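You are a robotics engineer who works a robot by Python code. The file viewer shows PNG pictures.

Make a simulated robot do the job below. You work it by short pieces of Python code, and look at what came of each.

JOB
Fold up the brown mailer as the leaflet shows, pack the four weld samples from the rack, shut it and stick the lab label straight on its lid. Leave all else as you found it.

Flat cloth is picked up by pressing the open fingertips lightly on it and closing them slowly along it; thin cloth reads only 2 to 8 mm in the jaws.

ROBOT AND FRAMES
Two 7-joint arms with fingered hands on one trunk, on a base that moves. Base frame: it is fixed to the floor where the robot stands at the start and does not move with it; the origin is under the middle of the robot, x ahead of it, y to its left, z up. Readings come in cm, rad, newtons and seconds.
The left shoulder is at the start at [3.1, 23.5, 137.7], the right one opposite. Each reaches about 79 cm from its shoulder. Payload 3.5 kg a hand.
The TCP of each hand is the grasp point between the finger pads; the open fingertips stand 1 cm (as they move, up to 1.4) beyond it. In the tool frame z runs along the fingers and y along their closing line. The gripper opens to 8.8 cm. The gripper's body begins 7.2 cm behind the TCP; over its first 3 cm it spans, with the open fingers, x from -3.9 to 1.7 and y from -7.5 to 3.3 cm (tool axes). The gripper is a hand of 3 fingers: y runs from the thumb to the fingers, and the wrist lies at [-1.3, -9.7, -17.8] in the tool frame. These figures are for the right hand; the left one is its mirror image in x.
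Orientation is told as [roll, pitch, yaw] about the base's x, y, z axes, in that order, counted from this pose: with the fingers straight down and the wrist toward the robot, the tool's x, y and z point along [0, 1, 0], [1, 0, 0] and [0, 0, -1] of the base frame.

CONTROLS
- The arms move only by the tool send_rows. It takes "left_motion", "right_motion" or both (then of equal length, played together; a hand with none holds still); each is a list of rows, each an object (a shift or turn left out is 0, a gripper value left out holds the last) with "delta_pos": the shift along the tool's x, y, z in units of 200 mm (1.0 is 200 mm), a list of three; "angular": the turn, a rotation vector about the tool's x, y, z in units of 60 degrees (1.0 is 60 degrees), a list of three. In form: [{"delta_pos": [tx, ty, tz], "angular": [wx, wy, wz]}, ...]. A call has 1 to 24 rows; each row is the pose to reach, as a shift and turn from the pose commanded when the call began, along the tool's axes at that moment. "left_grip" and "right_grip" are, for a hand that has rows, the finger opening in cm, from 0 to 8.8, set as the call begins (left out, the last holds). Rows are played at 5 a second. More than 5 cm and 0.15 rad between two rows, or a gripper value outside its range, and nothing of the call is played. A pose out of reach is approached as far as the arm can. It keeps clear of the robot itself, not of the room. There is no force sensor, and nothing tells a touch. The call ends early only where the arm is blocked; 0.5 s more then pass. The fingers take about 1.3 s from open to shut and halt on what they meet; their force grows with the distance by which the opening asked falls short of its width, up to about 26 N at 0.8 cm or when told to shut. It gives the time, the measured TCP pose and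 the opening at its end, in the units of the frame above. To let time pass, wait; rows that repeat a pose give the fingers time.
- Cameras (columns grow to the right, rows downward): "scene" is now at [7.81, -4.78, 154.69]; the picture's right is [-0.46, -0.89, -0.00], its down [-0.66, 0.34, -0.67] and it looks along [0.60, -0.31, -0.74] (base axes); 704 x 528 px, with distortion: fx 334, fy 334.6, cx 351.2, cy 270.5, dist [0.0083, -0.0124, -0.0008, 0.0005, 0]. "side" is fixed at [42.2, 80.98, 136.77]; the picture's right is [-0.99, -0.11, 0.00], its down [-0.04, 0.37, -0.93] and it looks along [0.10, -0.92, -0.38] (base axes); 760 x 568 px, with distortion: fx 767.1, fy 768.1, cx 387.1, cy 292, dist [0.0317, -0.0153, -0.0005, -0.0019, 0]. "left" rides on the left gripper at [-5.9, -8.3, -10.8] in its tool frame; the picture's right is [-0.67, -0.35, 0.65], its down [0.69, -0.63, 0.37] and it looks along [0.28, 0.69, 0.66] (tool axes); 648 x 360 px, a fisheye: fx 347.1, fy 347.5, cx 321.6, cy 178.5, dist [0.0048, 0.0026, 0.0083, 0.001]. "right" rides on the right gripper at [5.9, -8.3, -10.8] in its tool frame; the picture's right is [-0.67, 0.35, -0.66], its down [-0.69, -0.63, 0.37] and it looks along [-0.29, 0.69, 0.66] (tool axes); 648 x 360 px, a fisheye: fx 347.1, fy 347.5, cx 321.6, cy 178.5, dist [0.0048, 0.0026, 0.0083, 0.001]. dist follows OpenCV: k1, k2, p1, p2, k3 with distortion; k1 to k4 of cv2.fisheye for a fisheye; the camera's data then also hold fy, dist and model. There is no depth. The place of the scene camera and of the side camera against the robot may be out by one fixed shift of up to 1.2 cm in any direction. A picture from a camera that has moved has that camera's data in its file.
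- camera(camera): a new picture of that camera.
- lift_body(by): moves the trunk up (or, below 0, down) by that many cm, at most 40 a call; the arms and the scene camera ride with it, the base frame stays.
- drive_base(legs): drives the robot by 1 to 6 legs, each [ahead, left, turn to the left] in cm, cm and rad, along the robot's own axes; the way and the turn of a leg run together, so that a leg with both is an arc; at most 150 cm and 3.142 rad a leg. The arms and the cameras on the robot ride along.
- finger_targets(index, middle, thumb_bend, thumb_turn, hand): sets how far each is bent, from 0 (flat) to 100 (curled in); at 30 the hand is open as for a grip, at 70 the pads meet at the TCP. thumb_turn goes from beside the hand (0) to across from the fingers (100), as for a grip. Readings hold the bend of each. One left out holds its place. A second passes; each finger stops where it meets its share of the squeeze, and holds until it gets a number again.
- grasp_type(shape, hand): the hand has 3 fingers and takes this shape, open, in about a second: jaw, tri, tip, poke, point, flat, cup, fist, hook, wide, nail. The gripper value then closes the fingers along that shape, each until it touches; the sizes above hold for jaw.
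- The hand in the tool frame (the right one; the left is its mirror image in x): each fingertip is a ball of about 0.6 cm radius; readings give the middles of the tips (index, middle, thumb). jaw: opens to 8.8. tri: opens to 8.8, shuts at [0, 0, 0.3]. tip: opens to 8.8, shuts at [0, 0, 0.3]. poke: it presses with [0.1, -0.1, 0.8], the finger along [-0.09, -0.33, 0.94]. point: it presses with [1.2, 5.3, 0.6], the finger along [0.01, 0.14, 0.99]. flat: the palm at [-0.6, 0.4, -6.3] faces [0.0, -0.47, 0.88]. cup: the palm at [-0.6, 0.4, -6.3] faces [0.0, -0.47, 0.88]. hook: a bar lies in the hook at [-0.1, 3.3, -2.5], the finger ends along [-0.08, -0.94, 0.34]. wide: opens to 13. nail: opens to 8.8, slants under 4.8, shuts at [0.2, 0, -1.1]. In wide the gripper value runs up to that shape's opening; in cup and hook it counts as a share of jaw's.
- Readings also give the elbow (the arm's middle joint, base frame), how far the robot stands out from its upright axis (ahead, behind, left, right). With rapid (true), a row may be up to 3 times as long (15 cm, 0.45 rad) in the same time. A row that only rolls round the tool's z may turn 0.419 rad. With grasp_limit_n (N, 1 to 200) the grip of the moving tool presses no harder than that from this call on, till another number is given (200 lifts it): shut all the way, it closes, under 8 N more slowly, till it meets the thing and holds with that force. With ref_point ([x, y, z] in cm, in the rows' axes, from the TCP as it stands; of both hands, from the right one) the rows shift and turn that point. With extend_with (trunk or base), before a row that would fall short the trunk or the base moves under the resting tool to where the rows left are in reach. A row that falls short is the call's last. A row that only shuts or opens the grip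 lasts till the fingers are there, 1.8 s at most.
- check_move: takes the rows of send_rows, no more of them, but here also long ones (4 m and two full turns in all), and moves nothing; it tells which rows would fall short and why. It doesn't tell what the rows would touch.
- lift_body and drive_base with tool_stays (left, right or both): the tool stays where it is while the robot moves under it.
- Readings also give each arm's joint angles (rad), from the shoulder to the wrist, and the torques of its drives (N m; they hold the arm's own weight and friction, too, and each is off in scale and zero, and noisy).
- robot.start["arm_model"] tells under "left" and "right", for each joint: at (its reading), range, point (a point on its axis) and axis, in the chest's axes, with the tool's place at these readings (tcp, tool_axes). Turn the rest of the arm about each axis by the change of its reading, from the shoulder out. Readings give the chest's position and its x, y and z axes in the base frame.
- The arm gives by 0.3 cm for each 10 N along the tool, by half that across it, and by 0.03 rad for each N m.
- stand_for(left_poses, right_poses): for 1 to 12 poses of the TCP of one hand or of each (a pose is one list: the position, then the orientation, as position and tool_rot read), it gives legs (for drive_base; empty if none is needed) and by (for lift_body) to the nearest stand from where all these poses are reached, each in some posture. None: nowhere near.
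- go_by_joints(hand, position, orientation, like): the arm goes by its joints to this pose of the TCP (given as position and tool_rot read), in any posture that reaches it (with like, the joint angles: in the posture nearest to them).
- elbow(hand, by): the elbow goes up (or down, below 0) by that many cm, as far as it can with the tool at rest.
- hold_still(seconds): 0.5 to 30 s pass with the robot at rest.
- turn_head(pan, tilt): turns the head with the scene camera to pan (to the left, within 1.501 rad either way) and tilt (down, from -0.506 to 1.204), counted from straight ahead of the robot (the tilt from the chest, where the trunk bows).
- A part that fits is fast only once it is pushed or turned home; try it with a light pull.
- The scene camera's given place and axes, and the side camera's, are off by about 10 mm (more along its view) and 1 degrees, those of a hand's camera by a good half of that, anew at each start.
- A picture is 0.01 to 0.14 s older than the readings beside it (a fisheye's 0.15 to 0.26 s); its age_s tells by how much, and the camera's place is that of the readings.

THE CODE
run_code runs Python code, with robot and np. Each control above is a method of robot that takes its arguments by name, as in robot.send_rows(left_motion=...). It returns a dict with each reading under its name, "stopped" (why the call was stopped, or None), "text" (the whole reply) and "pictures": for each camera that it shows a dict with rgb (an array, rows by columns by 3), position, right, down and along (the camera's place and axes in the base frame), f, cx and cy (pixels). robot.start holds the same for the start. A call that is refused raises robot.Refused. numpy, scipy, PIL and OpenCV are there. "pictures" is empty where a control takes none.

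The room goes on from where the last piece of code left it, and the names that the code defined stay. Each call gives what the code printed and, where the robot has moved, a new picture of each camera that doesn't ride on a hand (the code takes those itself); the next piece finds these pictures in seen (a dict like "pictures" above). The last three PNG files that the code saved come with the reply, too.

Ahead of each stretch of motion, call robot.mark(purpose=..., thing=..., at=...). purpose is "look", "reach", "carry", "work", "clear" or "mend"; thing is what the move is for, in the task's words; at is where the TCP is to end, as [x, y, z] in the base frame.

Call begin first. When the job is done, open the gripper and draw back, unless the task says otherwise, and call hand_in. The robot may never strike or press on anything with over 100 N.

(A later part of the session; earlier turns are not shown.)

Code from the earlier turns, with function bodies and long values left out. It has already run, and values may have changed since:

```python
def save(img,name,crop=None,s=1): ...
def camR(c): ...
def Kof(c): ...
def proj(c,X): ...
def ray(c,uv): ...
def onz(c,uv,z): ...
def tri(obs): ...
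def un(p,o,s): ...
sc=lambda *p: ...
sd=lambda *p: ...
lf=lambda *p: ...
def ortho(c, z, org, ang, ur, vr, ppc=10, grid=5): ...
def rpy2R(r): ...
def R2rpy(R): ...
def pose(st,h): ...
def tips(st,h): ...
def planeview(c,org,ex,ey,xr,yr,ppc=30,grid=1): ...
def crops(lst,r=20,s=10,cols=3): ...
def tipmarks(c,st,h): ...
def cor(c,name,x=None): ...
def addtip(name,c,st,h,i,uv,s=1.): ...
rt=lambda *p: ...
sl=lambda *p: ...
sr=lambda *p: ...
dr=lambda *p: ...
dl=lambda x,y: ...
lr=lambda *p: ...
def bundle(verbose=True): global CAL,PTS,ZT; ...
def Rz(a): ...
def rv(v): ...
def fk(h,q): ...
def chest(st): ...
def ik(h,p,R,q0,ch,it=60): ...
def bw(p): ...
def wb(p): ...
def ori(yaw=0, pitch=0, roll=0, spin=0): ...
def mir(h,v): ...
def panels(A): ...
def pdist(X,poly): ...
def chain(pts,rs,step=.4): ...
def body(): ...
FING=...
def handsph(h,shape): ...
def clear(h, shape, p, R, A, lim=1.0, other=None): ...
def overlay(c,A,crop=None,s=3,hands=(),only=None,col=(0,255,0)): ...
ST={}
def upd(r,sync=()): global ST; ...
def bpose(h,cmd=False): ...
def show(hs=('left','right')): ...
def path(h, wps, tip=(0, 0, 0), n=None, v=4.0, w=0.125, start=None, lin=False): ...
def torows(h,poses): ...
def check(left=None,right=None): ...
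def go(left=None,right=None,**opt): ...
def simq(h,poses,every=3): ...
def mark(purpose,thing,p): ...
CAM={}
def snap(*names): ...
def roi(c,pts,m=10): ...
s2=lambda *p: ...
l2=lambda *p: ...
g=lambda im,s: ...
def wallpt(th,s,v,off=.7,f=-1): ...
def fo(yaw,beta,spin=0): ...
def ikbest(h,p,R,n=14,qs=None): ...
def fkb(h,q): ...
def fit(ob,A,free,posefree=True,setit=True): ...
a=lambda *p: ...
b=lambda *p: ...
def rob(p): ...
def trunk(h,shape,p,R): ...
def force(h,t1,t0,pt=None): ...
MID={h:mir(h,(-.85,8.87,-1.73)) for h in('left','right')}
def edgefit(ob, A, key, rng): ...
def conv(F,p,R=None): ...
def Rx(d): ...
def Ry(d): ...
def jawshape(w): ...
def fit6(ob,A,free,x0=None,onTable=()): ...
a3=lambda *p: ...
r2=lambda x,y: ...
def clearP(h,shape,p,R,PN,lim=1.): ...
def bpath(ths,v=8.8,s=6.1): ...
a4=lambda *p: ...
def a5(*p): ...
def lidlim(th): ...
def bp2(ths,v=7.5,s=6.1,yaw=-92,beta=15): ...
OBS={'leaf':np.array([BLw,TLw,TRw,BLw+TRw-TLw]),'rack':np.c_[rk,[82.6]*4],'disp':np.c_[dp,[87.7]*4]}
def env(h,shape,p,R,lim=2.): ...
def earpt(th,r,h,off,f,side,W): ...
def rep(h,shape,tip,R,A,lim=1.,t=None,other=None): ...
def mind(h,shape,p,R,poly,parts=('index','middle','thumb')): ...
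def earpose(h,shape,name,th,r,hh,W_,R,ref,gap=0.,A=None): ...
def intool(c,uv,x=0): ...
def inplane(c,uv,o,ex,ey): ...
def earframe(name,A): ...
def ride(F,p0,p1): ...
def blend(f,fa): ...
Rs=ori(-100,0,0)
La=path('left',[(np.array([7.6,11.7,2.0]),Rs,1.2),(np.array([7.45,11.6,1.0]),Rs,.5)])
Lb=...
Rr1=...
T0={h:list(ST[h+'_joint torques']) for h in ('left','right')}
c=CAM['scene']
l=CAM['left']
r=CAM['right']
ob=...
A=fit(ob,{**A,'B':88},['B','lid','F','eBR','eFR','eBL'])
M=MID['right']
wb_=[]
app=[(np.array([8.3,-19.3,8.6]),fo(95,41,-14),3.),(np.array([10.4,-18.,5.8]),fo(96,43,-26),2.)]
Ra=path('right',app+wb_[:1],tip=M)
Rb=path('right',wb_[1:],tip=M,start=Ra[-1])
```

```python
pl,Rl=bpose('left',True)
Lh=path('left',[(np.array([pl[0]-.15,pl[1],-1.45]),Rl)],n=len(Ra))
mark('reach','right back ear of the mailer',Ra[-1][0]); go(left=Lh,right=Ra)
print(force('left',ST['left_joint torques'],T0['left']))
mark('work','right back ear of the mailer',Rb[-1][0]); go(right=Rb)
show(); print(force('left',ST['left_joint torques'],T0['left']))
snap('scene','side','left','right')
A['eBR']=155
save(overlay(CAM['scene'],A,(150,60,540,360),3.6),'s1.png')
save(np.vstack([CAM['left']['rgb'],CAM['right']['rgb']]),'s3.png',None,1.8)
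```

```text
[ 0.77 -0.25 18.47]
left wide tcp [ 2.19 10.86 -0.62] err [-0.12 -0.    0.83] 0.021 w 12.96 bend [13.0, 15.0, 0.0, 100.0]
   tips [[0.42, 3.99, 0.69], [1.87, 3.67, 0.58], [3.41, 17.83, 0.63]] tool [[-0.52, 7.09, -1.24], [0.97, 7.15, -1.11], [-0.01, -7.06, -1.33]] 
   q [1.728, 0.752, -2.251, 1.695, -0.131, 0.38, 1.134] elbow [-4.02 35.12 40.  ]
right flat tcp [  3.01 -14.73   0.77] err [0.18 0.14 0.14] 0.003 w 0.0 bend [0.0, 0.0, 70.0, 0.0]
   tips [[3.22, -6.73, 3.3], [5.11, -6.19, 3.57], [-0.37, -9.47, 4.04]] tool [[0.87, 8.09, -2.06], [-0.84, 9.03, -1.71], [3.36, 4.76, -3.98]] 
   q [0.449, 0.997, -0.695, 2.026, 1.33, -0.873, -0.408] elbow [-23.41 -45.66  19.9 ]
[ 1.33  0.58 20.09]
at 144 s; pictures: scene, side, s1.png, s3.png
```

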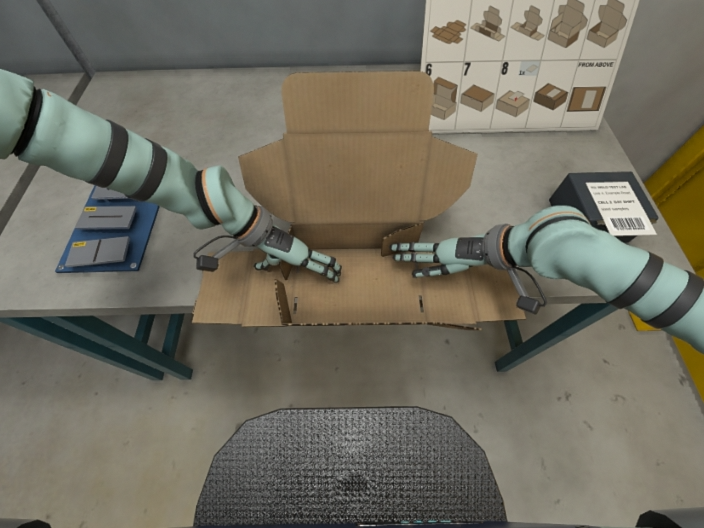

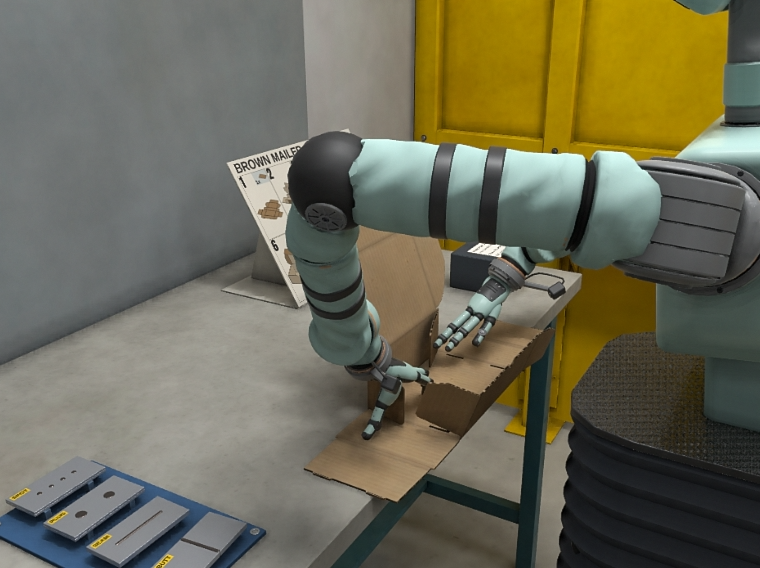

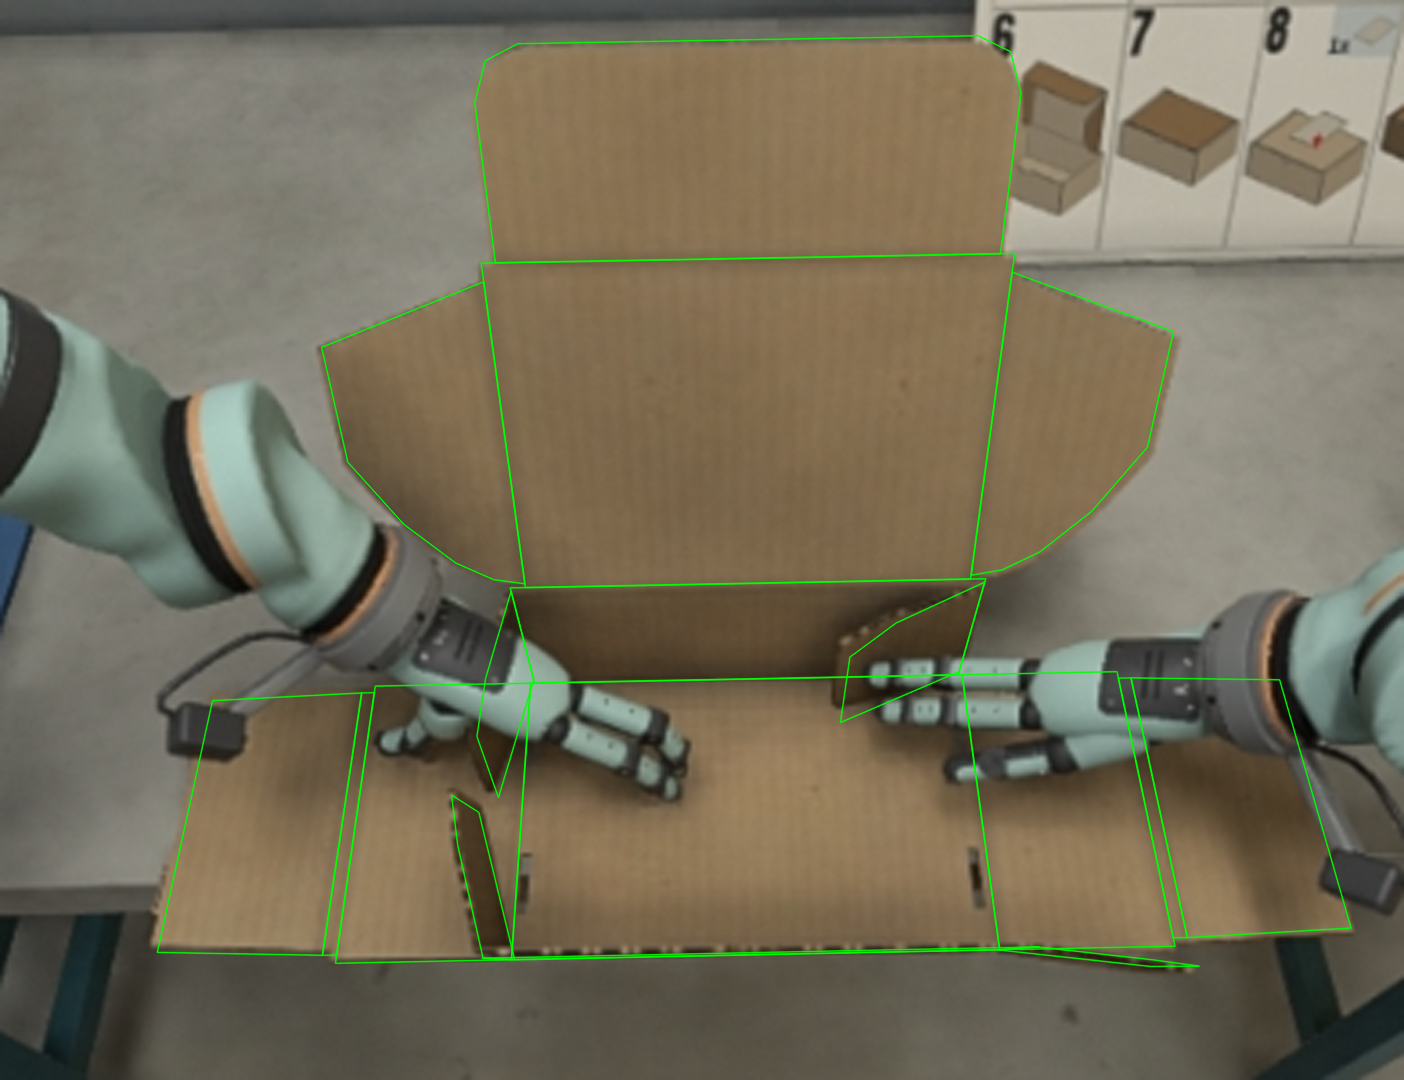

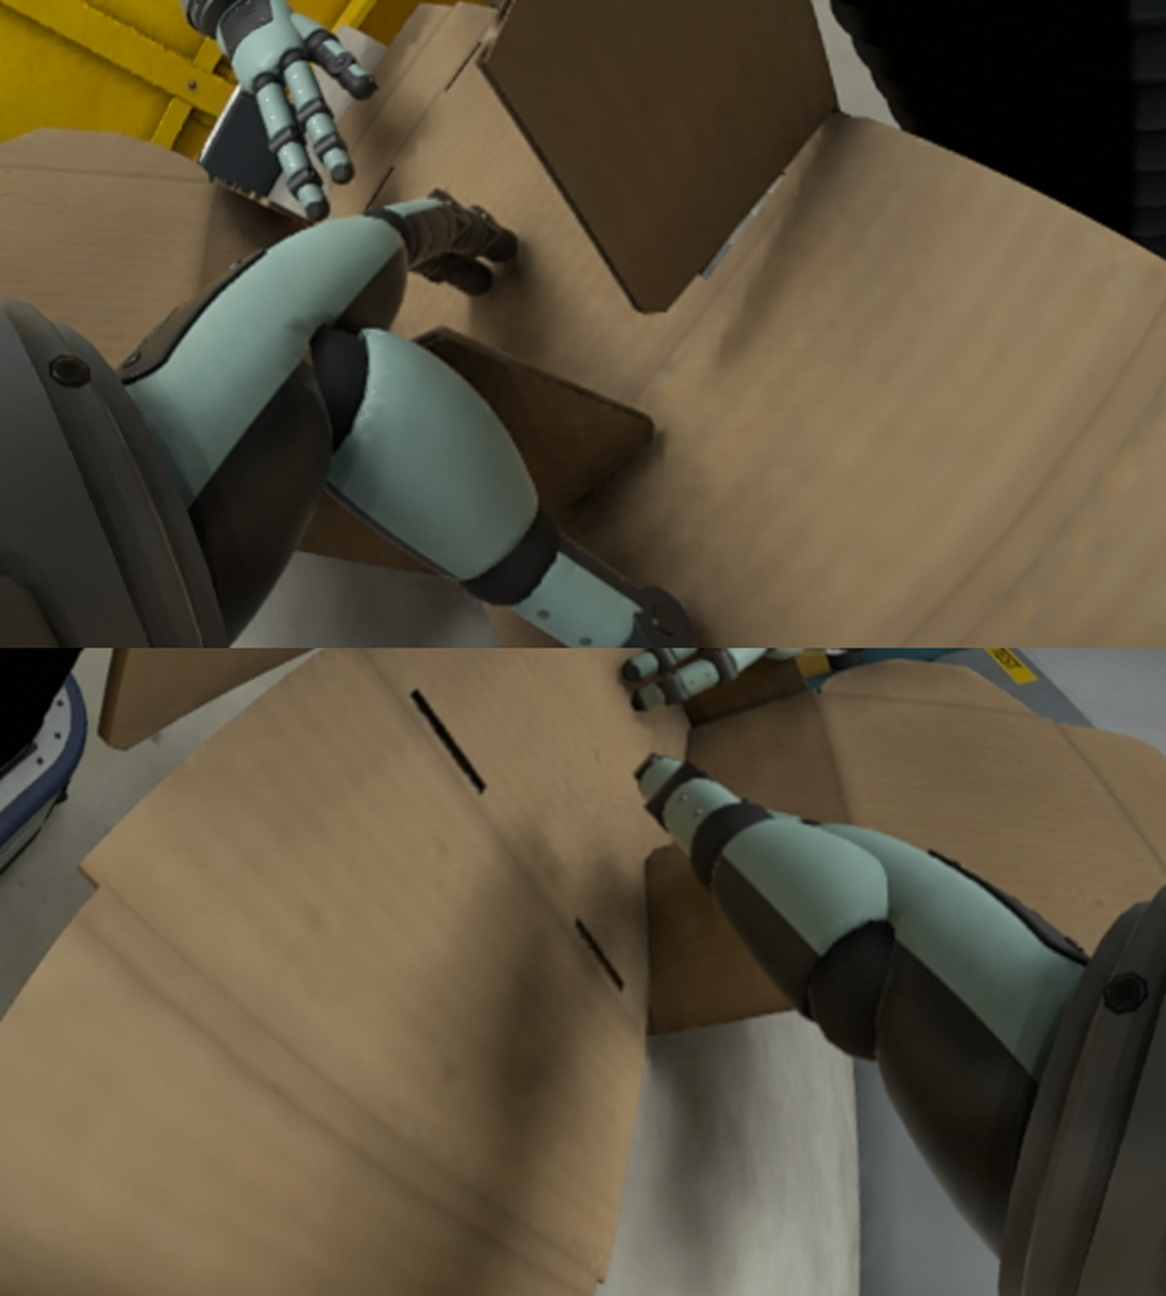

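```python
Ae={**A,'eBR':85}
wp=[]
for th,yaw,beta,sp in [(130,71,30,-20),(100,76,30,-20),(68,79,30,-20)]:
    wp.append((earpt(th,5,3.6,.8,1,-1,89),fo(yaw,beta,sp),2.5))
wp+=[(np.array([-2.5,-17.5,6.3]),fo(80,30,-20),3.5),(np.array([-9.5,-19.8,6.6]),fo(80,30,-20),3.),(np.array([-12.3,-18.3,4.8]),fo(80,30,-20),2.5)]
for t,R,_ in wp[2:]: print(t.round(1),rep('right','flat',t,R,Ae,1.2))
wf=[]
for th,r_,h,W_,yaw,beta,sp,gap in [(-7,4.7,4,71,80,30,-20,.7),(15,4.7,4,76,83,30,-20,0),(40,4.7,3.6,80,88,30,-20,0),(65,4.7,3.,80,94,30,-20,0),(90,4.9,2.4,78,100,30,-20,0),(114,5.3,2.,76,106,30,-20,0),(136,5.7,1.9,74,111,30,-20,0),(156,6,1.9,73,116,30,-20,0)]:
    R=fo(yaw,beta,sp); t=earpose('right','flat','eFR',th,r_,h,W_,R,M,gap); wf.append((t,R,1.8))
    print(th,t.round(1),rep('right','flat',t,R,{**Ae,'F':W_,'eFR':th},1.3))
Ra=path('right',wp+wf[:1],tip=M); Rb=path('right',wf[1:],tip=M,start=Ra[-1]); print(len(Ra),len(Rb)); simq('right',Ra+Rb,3)
```

```text
[  3.2 -13.6   3.6] []
[ -2.5 -17.5   6.3] []
[ -9.5 -19.8   6.6] []
[-12.3 -18.3   4.8] []
-7 [-11.4 -15.4   2.8] ['middle-eFR 0.7']
15 [ -8.  -15.7   3.9] ['middle-eFR -0.0']
40 [ -5.7 -15.1   3.9] ['middle-eFR -0.0']
65 [ -4.1 -13.6   3.5] ['middle-eFR 0.0']
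90 [ -3.2 -11.7   3.3] ['middle-eFR -0.0']
114 [-3.  -9.5  3.1] ['index-eFR 0.9', 'middle-eFR 0.0']
136 [-3.7 -7.4  3. ] ['index-eFR 0.3', 'middle-eFR -0.0', 'middle-eBR 1.3']
156 [-4.9 -5.9  2.7] ['palm-eBR 1.2', 'index-eFR -0.0', 'middle-eFR 0.2']
12 10
right 0 [ 0.43  1.08 -0.7   2.01  1.51 -0.81 -0.64] e0.0 elb [-24. -47.  22.] wr [ -4. -28.  17.]
right 3 [ 0.41  1.2  -0.64  1.85  2.03 -0.91 -1.17] e0.0 elb [-25. -49.  25.] wr [ -1. -35.  17.]
right 6 [ 0.01  1.48 -0.4   2.1   2.21 -0.77 -1.4 ] e0.0 elb [-33. -52.  32.] wr [-10. -39.  20.]
right 9 [-0.24  1.53 -0.35  2.23  2.12 -0.59 -1.51] e0.0 elb [-36. -52.  33.] wr [-16. -38.  18.]
right 12 [ 0.01  1.43 -0.53  2.18  1.97 -0.65 -1.33] e0.0 elb [-33. -52.  30.] wr [-13. -36.  17.]
right 15 [ 0.29  1.28 -0.62  1.98  2.12 -0.95 -1.34] e0.0 elb [-28. -50.  26.] wr [ -5. -35.  17.]
right 18 [ 0.57  1.07 -0.75  1.78  2.19 -1.22 -1.36] e0.0 elb [-21. -46.  23.] wr [  2. -30.  17.]
right 21 [ 0.7   0.93 -0.85  1.71  2.2  -1.36 -1.37] e0.0 elb [-17. -43.  21.] wr [  4. -24.  16.]
at 144 s; pictures: none, as the robot has not moved
```

```python
mark('reach','right front ear of the mailer',Ra[-1][0]); go(right=Ra)
mark('work','right front ear of the mailer',Rb[-1][0]); go(right=Rb)
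show(); print(force('left',ST['left_joint torques'],T0['left']))
snap('scene','side','left','right')
A.update(eBR=86,eFR=156)
save(overlay(CAM['scene'],A,(150,60,540,360),3.6),'s1.png')
save(np.vstack([CAM['left']['rgb'],CAM['right']['rgb']]),'s3.png',None,1.8)
```

```text
left wide tcp [ 2.16 10.87 -0.67] err [-0.16  0.01  0.78] 0.018 w 13.02 bend [13.0, 15.0, 0.0, 100.0]
   tips [[0.38, 4.0, 0.63], [1.84, 3.68, 0.52], [3.38, 17.84, 0.59]] tool [[-0.52, 7.09, -1.24], [0.97, 7.15, -1.11], [-0.01, -7.06, -1.33]] 
   q [1.728, 0.75, -2.253, 1.695, -0.131, 0.375, 1.136] elbow [-4.4  34.69 40.11]
right flat tcp [  0.28 -12.91   0.05] err [ 0.1  -0.05  0.19] 0.004 w 0.0 bend [0.0, 0.0, 70.0, 0.0]
   tips [[-5.73, -7.64, 2.54], [-4.67, -6.0, 2.59], [-5.85, -12.28, 3.31]] tool [[0.9, 8.07, -2.01], [-0.86, 8.71, -1.45], [3.4, 4.61, -3.97]] 
   q [0.691, 0.913, -0.831, 1.716, 2.197, -1.389, -1.344] elbow [-17.53 -42.39  20.88]
[ 1.24 -1.86 17.61]
at 149 s; pictures: scene, side, s1.png, s3.png
```

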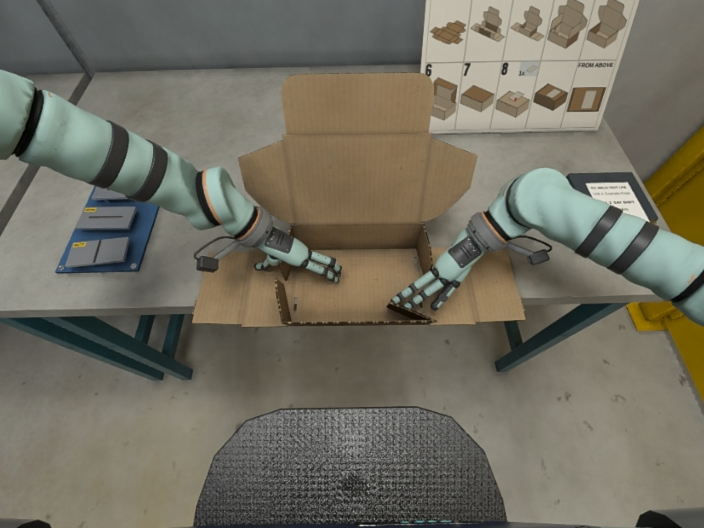

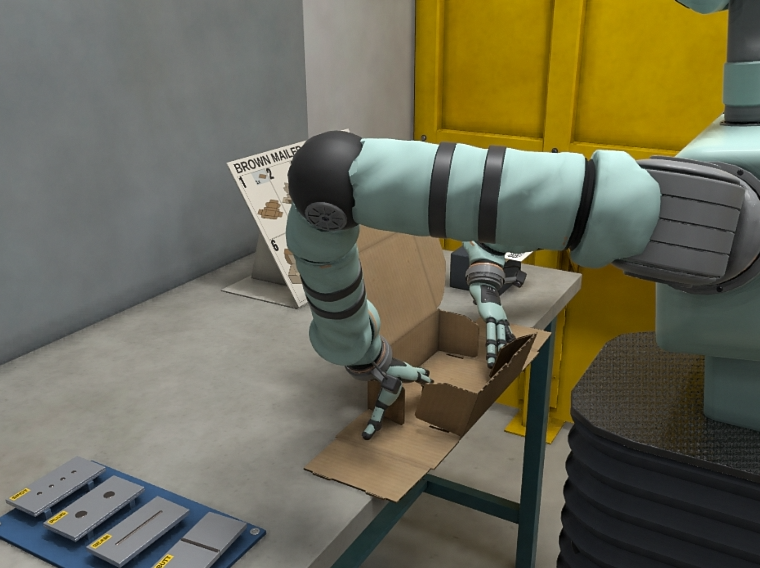

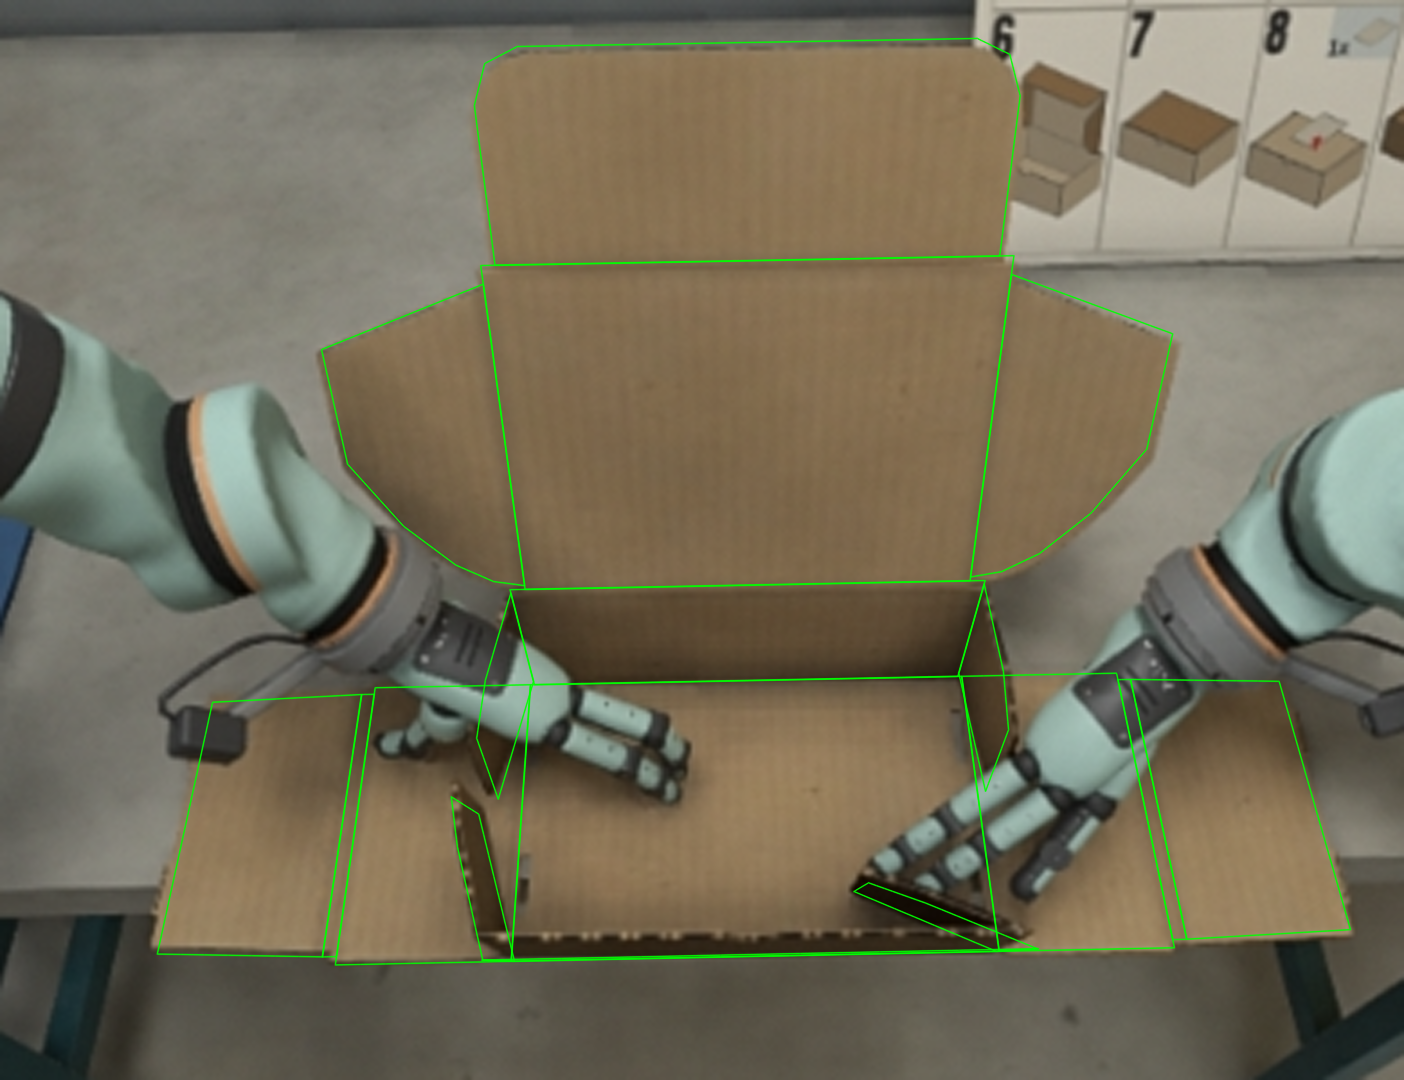

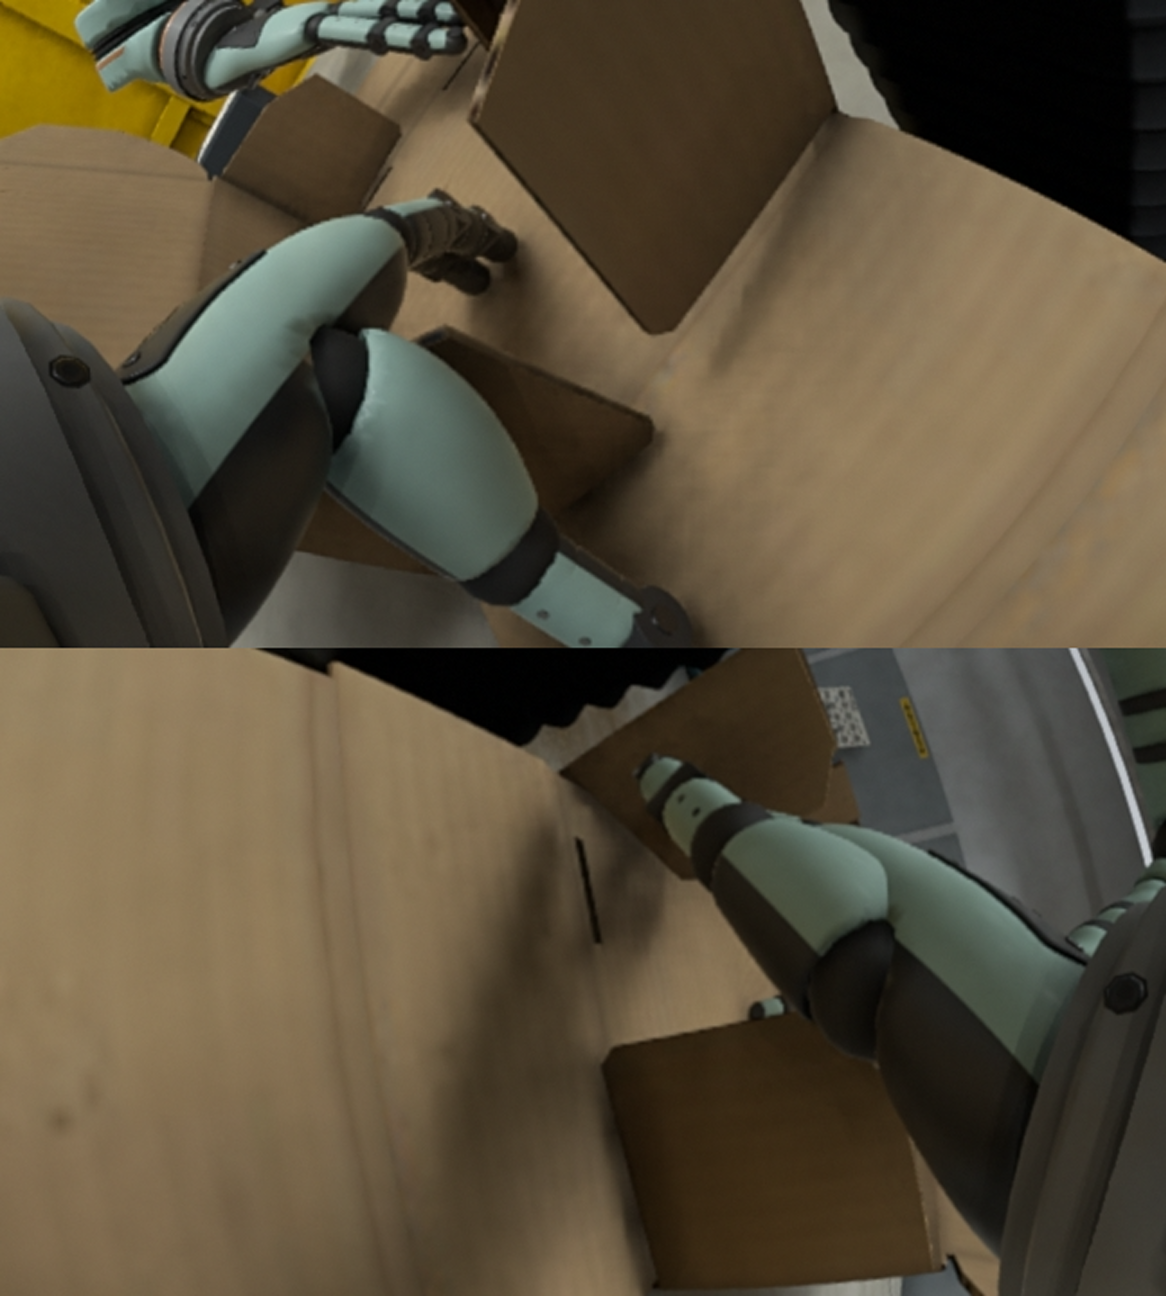

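```python
Ae={**A,'eBR':83,'eFR':80,'F':76}
wp=[]
for th,r_,h,yaw,beta,sp in [(130,5.6,2.1,110,30,-20),(100,5.1,2.6,102,30,-20),(68,4.6,3.4,93,30,-20)]:
    R=fo(yaw,beta,sp); wp.append((earpose('right','flat','eFR',th,r_,h,76,R,M,.1),R,2.3))
wp+=[(np.array([-8.,-13.9,4.8]),fo(84,30,-20),2.5),(np.array([-10.9,-12.6,5.4]),fo(76,30,-20),2.2),(np.array([-10.8,-9.,5.5]),fo(72,30,-20),2.)]
for t,R,_ in wp[2:]: print(t.round(1),rep('right','flat',t,R,Ae,1.2))
Rw=fo(72,30,-20)
ww=[(wallpt(th,6.0,-8.3,.7),Rw,v_) for th,v_ in((80,1.),(93,.8))]
wo=[(wallpt(th,6.0,-8.3,.7),Rw,v_) for th,v_ in((84,.5),(72,.45))]
print(rep('right','flat',ww[-1][0],Rw,{**Ae,'F':92},1.2))
Ra=path('right',wp,tip=M); Rb=path('right',ww,tip=M,start=Ra[-1]); Rc=path('right',wo,tip=M,start=Rb[-1]); print(len(Ra),len(Rb),len(Rc)); simq('right',Ra+Rb+Rc,4)
mark('reach','front wall of the mailer',Ra[-1][0]); go(right=Ra)
mark('work','front wall of the mailer',Rb[-1][0]); go(right=Rb)
snap('scene','side','left','right'); CAMF=dict(CAM); show(['right'])
mark('clear','front wall of the mailer',Rc[-1][0]); go(right=Rc)
snap('scene','side','left','right')
A.update(Ae); A['F']=80
save(overlay(CAM['scene'],A,(150,60,540,360),3.6),'s1.png')
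save(np.vstack([overlay(CAMF['left'],{**A,'F':91},None,1.8,only=['eFL','F']),overlay(CAM['left'],A,None,1.8,only=['eFL','F'])]),'s3.png')
save(np.hstack([overlay(CAMF['side'],{**A,'F':91},(400,310,570,450),4,only=['eFL','F']),overlay(CAM['side'],A,(400,310,570,450),4,only=['eFL','F'])]),'s2.png')
```

```text
[ -4.5 -13.5   4.2] ['middle-eFR 1.0']
[ -8.  -13.9   4.8] []
[-10.9 -12.6   5.4] []
[-10.8  -9.    5.5] ['middle-F 1.0', 'middle-eFR 1.1']
['middle-F -0.1', 'middle-eFR 0.4']
9 4 5
right 0 [ 0.64  0.96 -0.79  1.71  2.2  -1.35 -1.36] e0.0 elb [-19. -44.  21.] wr [  4. -27.  16.]
right 4 [ 0.2   1.31 -0.56  2.09  2.02 -0.87 -1.25] e0.0 elb [-30. -51.  27.] wr [ -8. -34.  18.]
right 8 [-0.02  1.29 -0.54  2.44  1.21 -0.69 -0.49] e0.0 elb [-34. -51.  26.] wr [-17. -29.  19.]
right 12 [ 0.11  1.25 -0.58  2.39  1.28 -0.76 -0.46] e0.0 elb [-32. -50.  25.] wr [-14. -28.  19.]
right 16 [ 0.04  1.25 -0.56  2.42  1.22 -0.74 -0.46] e0.0 elb [-33. -50.  25.] wr [-16. -28.  19.]
right 17 [ 0.02  1.25 -0.56  2.43  1.21 -0.73 -0.46] e0.0 elb [-33. -50.  25.] wr [-16. -28.  19.]
right flat tcp [ -9.13 -16.8    3.3 ] err [-0.07  0.05  0.19] 0.008 w 0.0 bend [0.0, 0.0, 70.0, 0.0]
   tips [[-10.01, -8.9, 5.85], [-8.03, -8.32, 5.86], [-13.13, -12.1, 6.53]] tool [[1.03, 8.0, -2.14], [-0.78, 8.76, -1.5], [3.4, 4.61, -3.97]] 
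   q [0.129, 1.248, -0.592, 2.391, 1.276, -0.763, -0.45] elbow [-31.48 -50.51  24.82]
at 155 s; pictures: scene, side, s1.png, s3.png, s2.png
```

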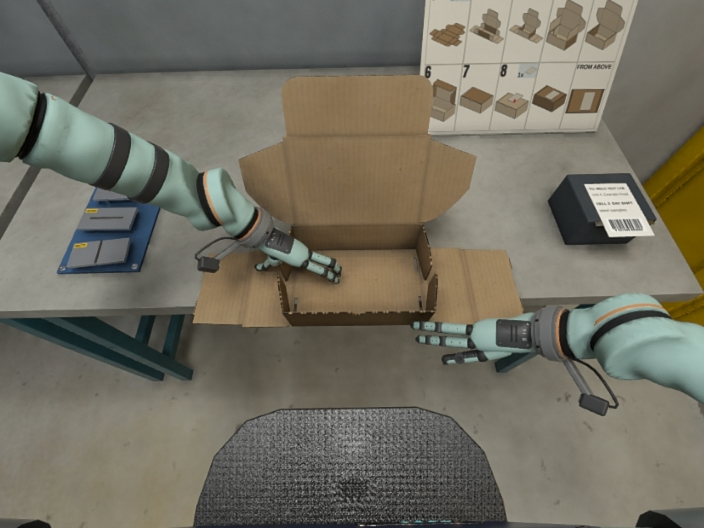

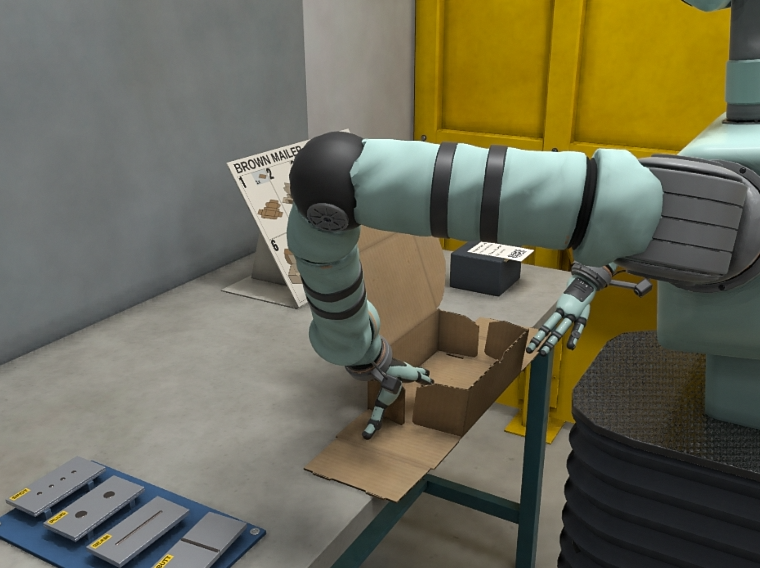

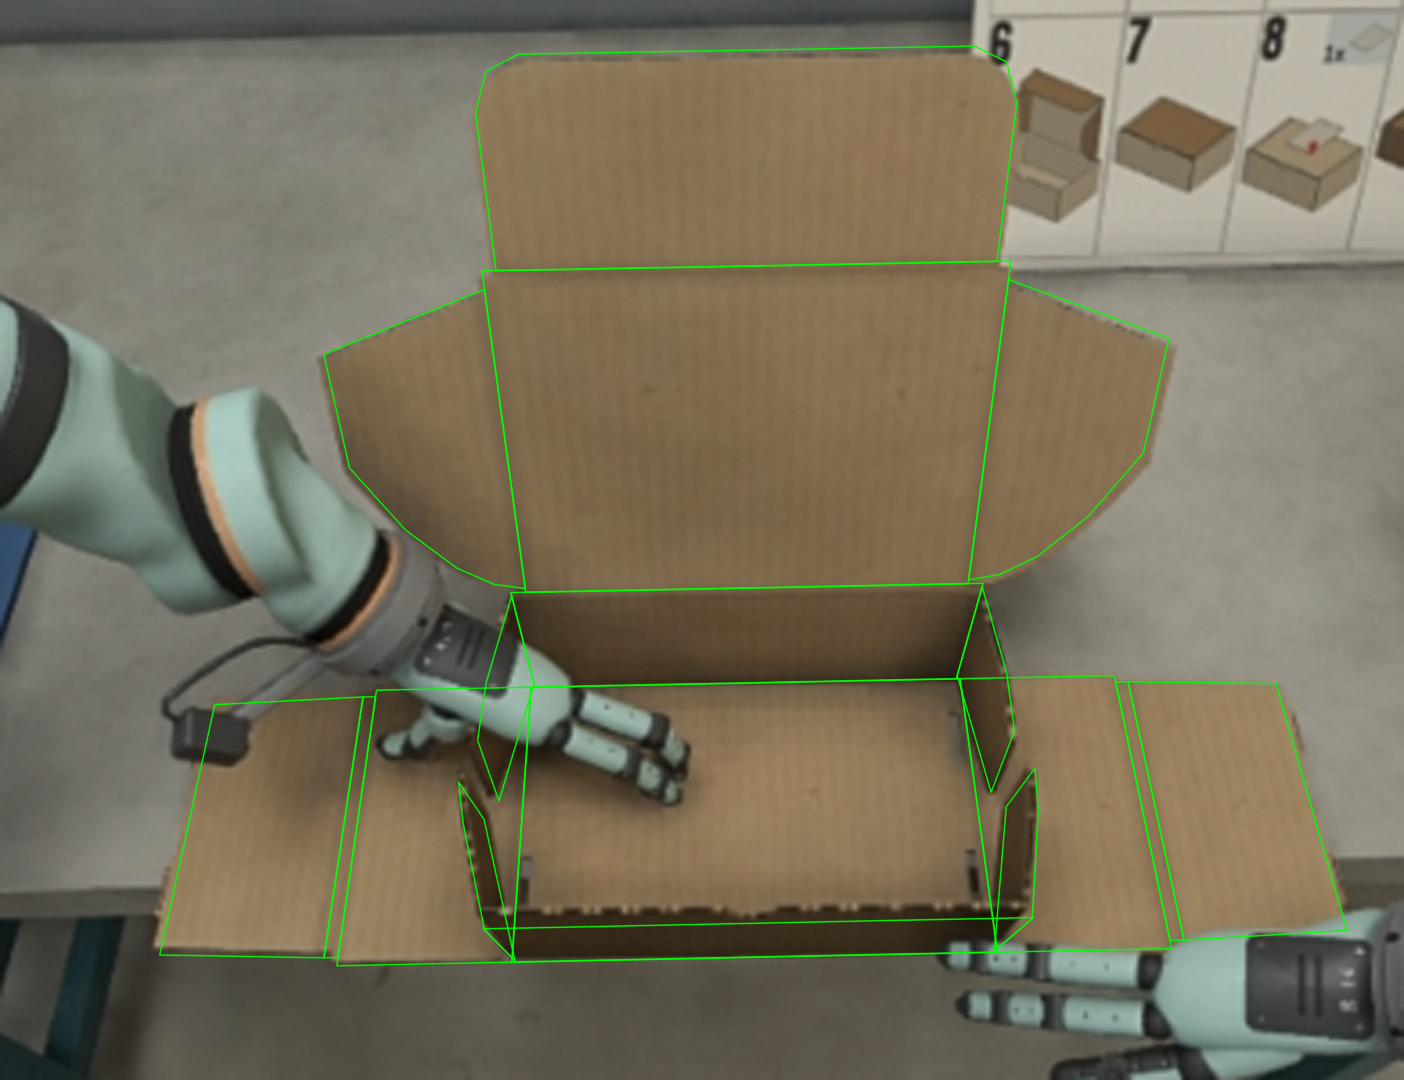

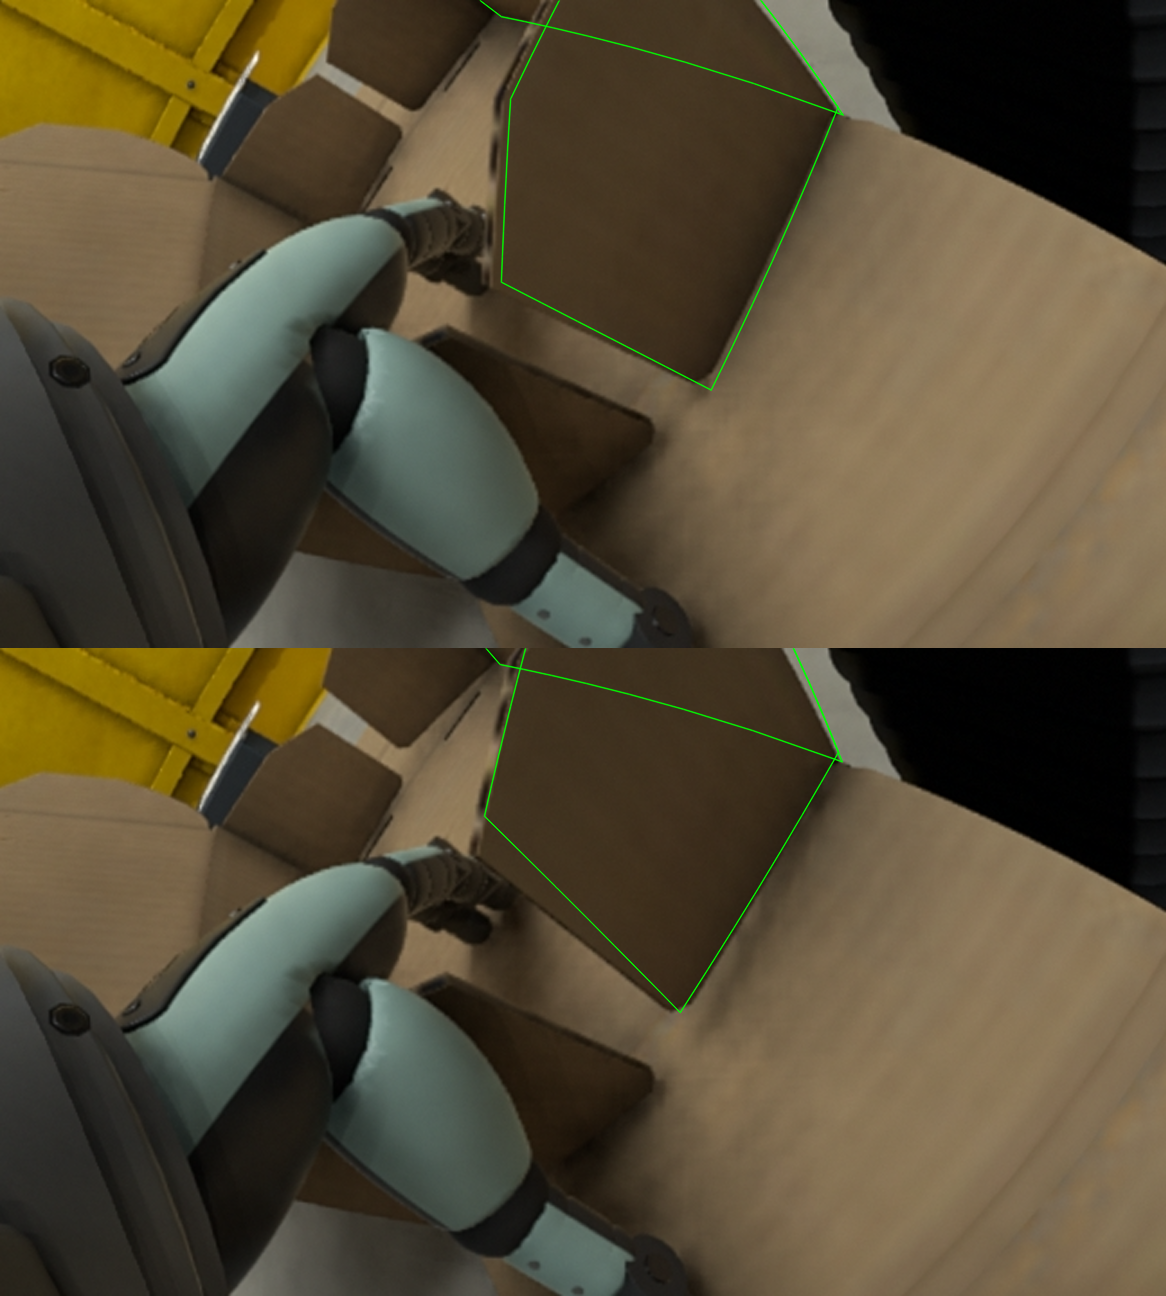

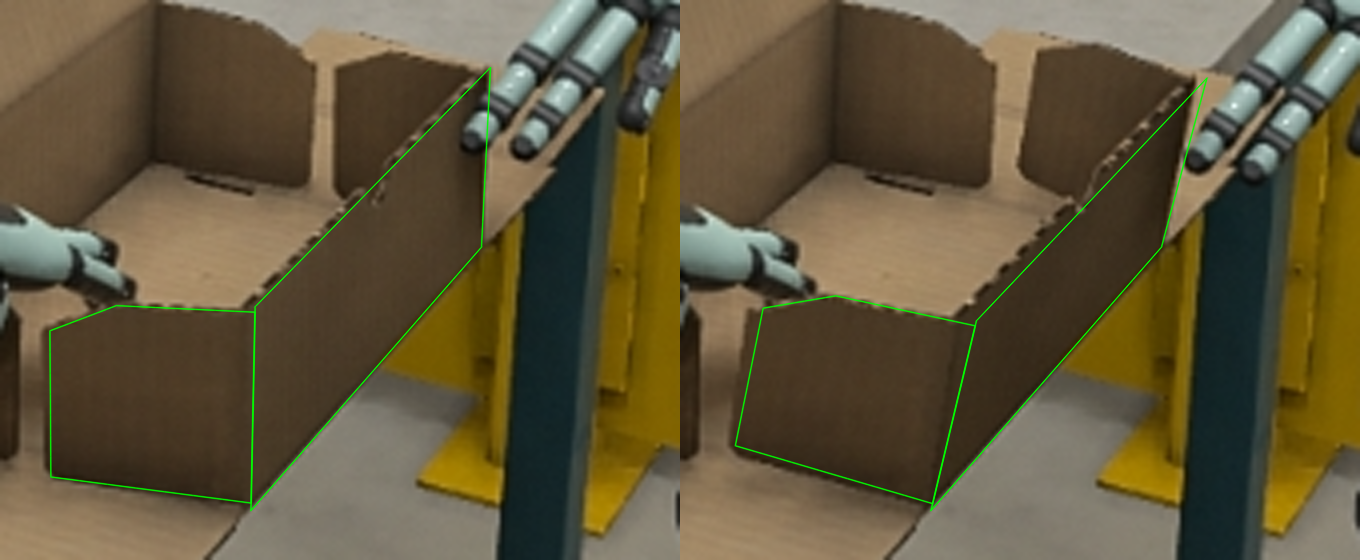

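```python
c=CAM['scene']; l=CAM['left']; s=CAM['side']
ob=[(c,'iL',3,a4(155,952)),(c,'iR',3,a4(1348,931)),(c,'iR',2,a4(1282,686)),(c,'lid',2,a4(481,272)),(c,'lid',3,a4(1012,264)),(c,'F',2,a4(487,911)),(c,'F',3,a4(1030,905)),(c,'eFR',2,a4(1038,763)),(c,'eBR',2,a4(1018,733)),
(l,'base',1,l2(838,762-648)),(l,'eFL',2,l2(473,856-648)),(l,'eBR',2,l2(319,724-648)),(l,'eFR',1,l2(406,750-648)),(l,'eBR',1,l2(405,779-648))]
A=fit(ob,A,['B','lid','F','eBR','eFR','eFL']); show()
P=panels({**A,'oR':90,'iR':120}); print(P['oR'].round(2),P['rR'].round(2),P['iR'].round(2))
J=jawshape(5.5); JT=np.array(FING[J]['middle'][-1])*.5+np.array(FING[J]['index'][-1])*.5; print(JT)
def sidepose(h,shape,ref,ph,ps,d,u,R,gap=0.):
    sd_='R' if h=='right' else 'L'; sg=-1 if h=='right' else 1
    poly=panels({'o'+sd_:ph,'i'+sd_:ps})['i'+sd_]
    t=np.radians(ph+ps); e=np.array([0,sg*np.cos(t),np.sin(t)]); n=np.array([0,sg*np.sin(t),-np.cos(t)])
    h2=poly[0].copy(); h2[0]=u; off=7.
    for i in range(60):
        tp=h2+d*e+off*n; q=mind(h,shape,tp-R@ref,R,poly,('index','middle'))-gap
        if abs(q)<.01: break
        off-=min(q,.4)
    return tp
SW=[(0,0,3.6,-5.9,72,-55,.8),(10,0,3.7,-5.9,72,-55,0),(25,2,3.9,-5.8,73,-55,0),(45,6,4.2,-5.,79,-52,0),(65,12,4.3,-3.4,85,-47,0),(85,20,4.3,-1.8,89,-40,0),(91,45,4.3,-1.,90,-26,0),(91,70,4.3,-1,90,-13,0),(90,95,4.3,-1,90,-3,0),(90,118,4.6,-1,90,0,0),(89,135,5.4,-1,90,0,0)]
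ws=[]
for ph,ps,d,u,yaw,pit,gap in SW:
    R=ori(yaw,pit,0); t=sidepose('right',J,JT,ph,ps,d,u,R,gap); ws.append((t,R,2.)); p=t-R@JT
    print(ph,ps,t.round(1),'tcp',p.round(1),'thumb',(p+R@np.array(FING[J]['thumb'][-1])).round(1),rep('right',J,t,R,{**A,'oR':ph,'iR':ps},1.,JT))
```

```text
shift [-0.09 -0.13  0.  ] turn -0.33 {'B': 91.8, 'lid': -26.7, 'F': 84.5, 'eBR': 82.5, 'eFR': 78.2, 'eFL': 78.7} res [1.9 1.3 0.6 2.2 0.5 0.9 1.1 0.9 3.  4.4 0.3 0.9 2.2 2. ]
left wide tcp [ 2.16 10.86 -0.68] err [-0.19 -0.15  0.77] 0.019 w 12.97 bend [13.0, 15.0, 0.0, 100.0]
   tips [[0.41, 3.99, 0.65], [1.87, 3.67, 0.54], [3.31, 17.88, 0.62]] tool [[-0.52, 7.09, -1.24], [0.97, 7.15, -1.11], [-0.06, -7.09, -1.4]] 
   q [1.714, 0.747, -2.248, 1.681, -0.133, 0.387, 1.129] elbow [-4.51 35.25 39.98]
right flat tcp [-10.87 -16.66   2.65] err [0.13 0.12 0.07] 0.006 w 0.0 bend [0.0, 0.0, 70.0, 0.0]
   tips [[-11.76, -8.77, 5.19], [-9.73, -8.09, 5.44], [-14.89, -11.96, 5.86]] tool [[1.03, 8.0, -2.14], [-0.89, 8.88, -1.7], [3.4, 4.61, -3.97]] 
   q [0.047, 1.25, -0.581, 2.433, 1.192, -0.744, -0.429] elbow [-32.5  -50.37  25.13]
[[ -7.5  -11.2   -0.1 ]
 [  7.5  -11.2   -0.1 ]
 [  7.5  -11.2    7.95]
 [ -7.5  -11.2    7.95]] [[ -7.1  -11.2    7.95]
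 [  7.1  -11.2    7.95]
 [  7.1  -10.64   8.28]
 [ -7.1  -10.64   8.28]] [[ -7.1  -10.64   8.28]
 [  7.1  -10.64   8.28]
 [  6.8   -4.03   4.46]
 [ -6.8   -4.03   4.46]]
[-0.18  3.32  0.27]
0 0 [ -5.9 -23.5  -5.1] tcp [ -6.7 -25.5  -7.7] thumb [ -7.3 -27.2 -10.5] ['middle-iR 0.8']
10 0 [ -5.9 -24.   -1.4] tcp [ -6.7 -26.   -3.9] thumb [ -7.3 -27.7  -6.8] ['middle-iR -0.0']
25 2 [ -5.8 -23.7   3. ] tcp [ -6.6 -25.7   0.5] thumb [ -7.1 -27.4  -2.4] ['middle-iR 0.0']
45 6 [ -5.  -21.    8.5] tcp [ -5.6 -23.2   6.1] thumb [ -6.  -25.1   3.3] ['index-iR 0.6', 'middle-iR 0.0']
65 12 [ -3.4 -16.7  11.8] tcp [ -3.8 -19.1   9.6] thumb [ -4.  -21.3   6.9] ['index-iR 0.2', 'middle-iR 0.0']
85 20 [ -1.8 -11.4  12.9] tcp [ -2.  -14.1  11. ] thumb [ -2.1 -16.6   8.7] ['index-iR 0.0', 'middle-iR 0.0']
91 45 [-1.  -8.2 12.1] tcp [ -1.2 -11.3  10.8] thumb [ -1.2 -14.3   9.2] ['index-iR 0.1', 'middle-iR -0.0']
91 70 [-1.  -6.9 10.6] tcp [ -1.2 -10.1  10.1] thumb [ -1.2 -13.4   9.1] ['index-iR 0.1', 'middle-iR -0.0']
90 95 [-1.  -6.4  8.7] tcp [-1.2 -9.7  8.8] thumb [ -1.2 -13.1   8.5] ['index-iR 0.1', 'middle-iR 0.0']
90 118 [-1.  -6.2  6.8] tcp [-1.2 -9.6  7. ] thumb [ -1.2 -12.9   6.8] ['index-iR 0.0', 'middle-iR -0.0', 'thumb-eFR -0.1']
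89 135 [-1.  -6.4  5. ] tcp [-1.2 -9.7  5.2] thumb [ -1.2 -13.1   5.1] ['index-iR 0.0', 'middle-iR -0.0', 'thumb-eFR -0.1', 'thumb-oR 0.9', 'thumb-rR 0.9']
at 155 s; pictures: none, as the robot has not moved
```

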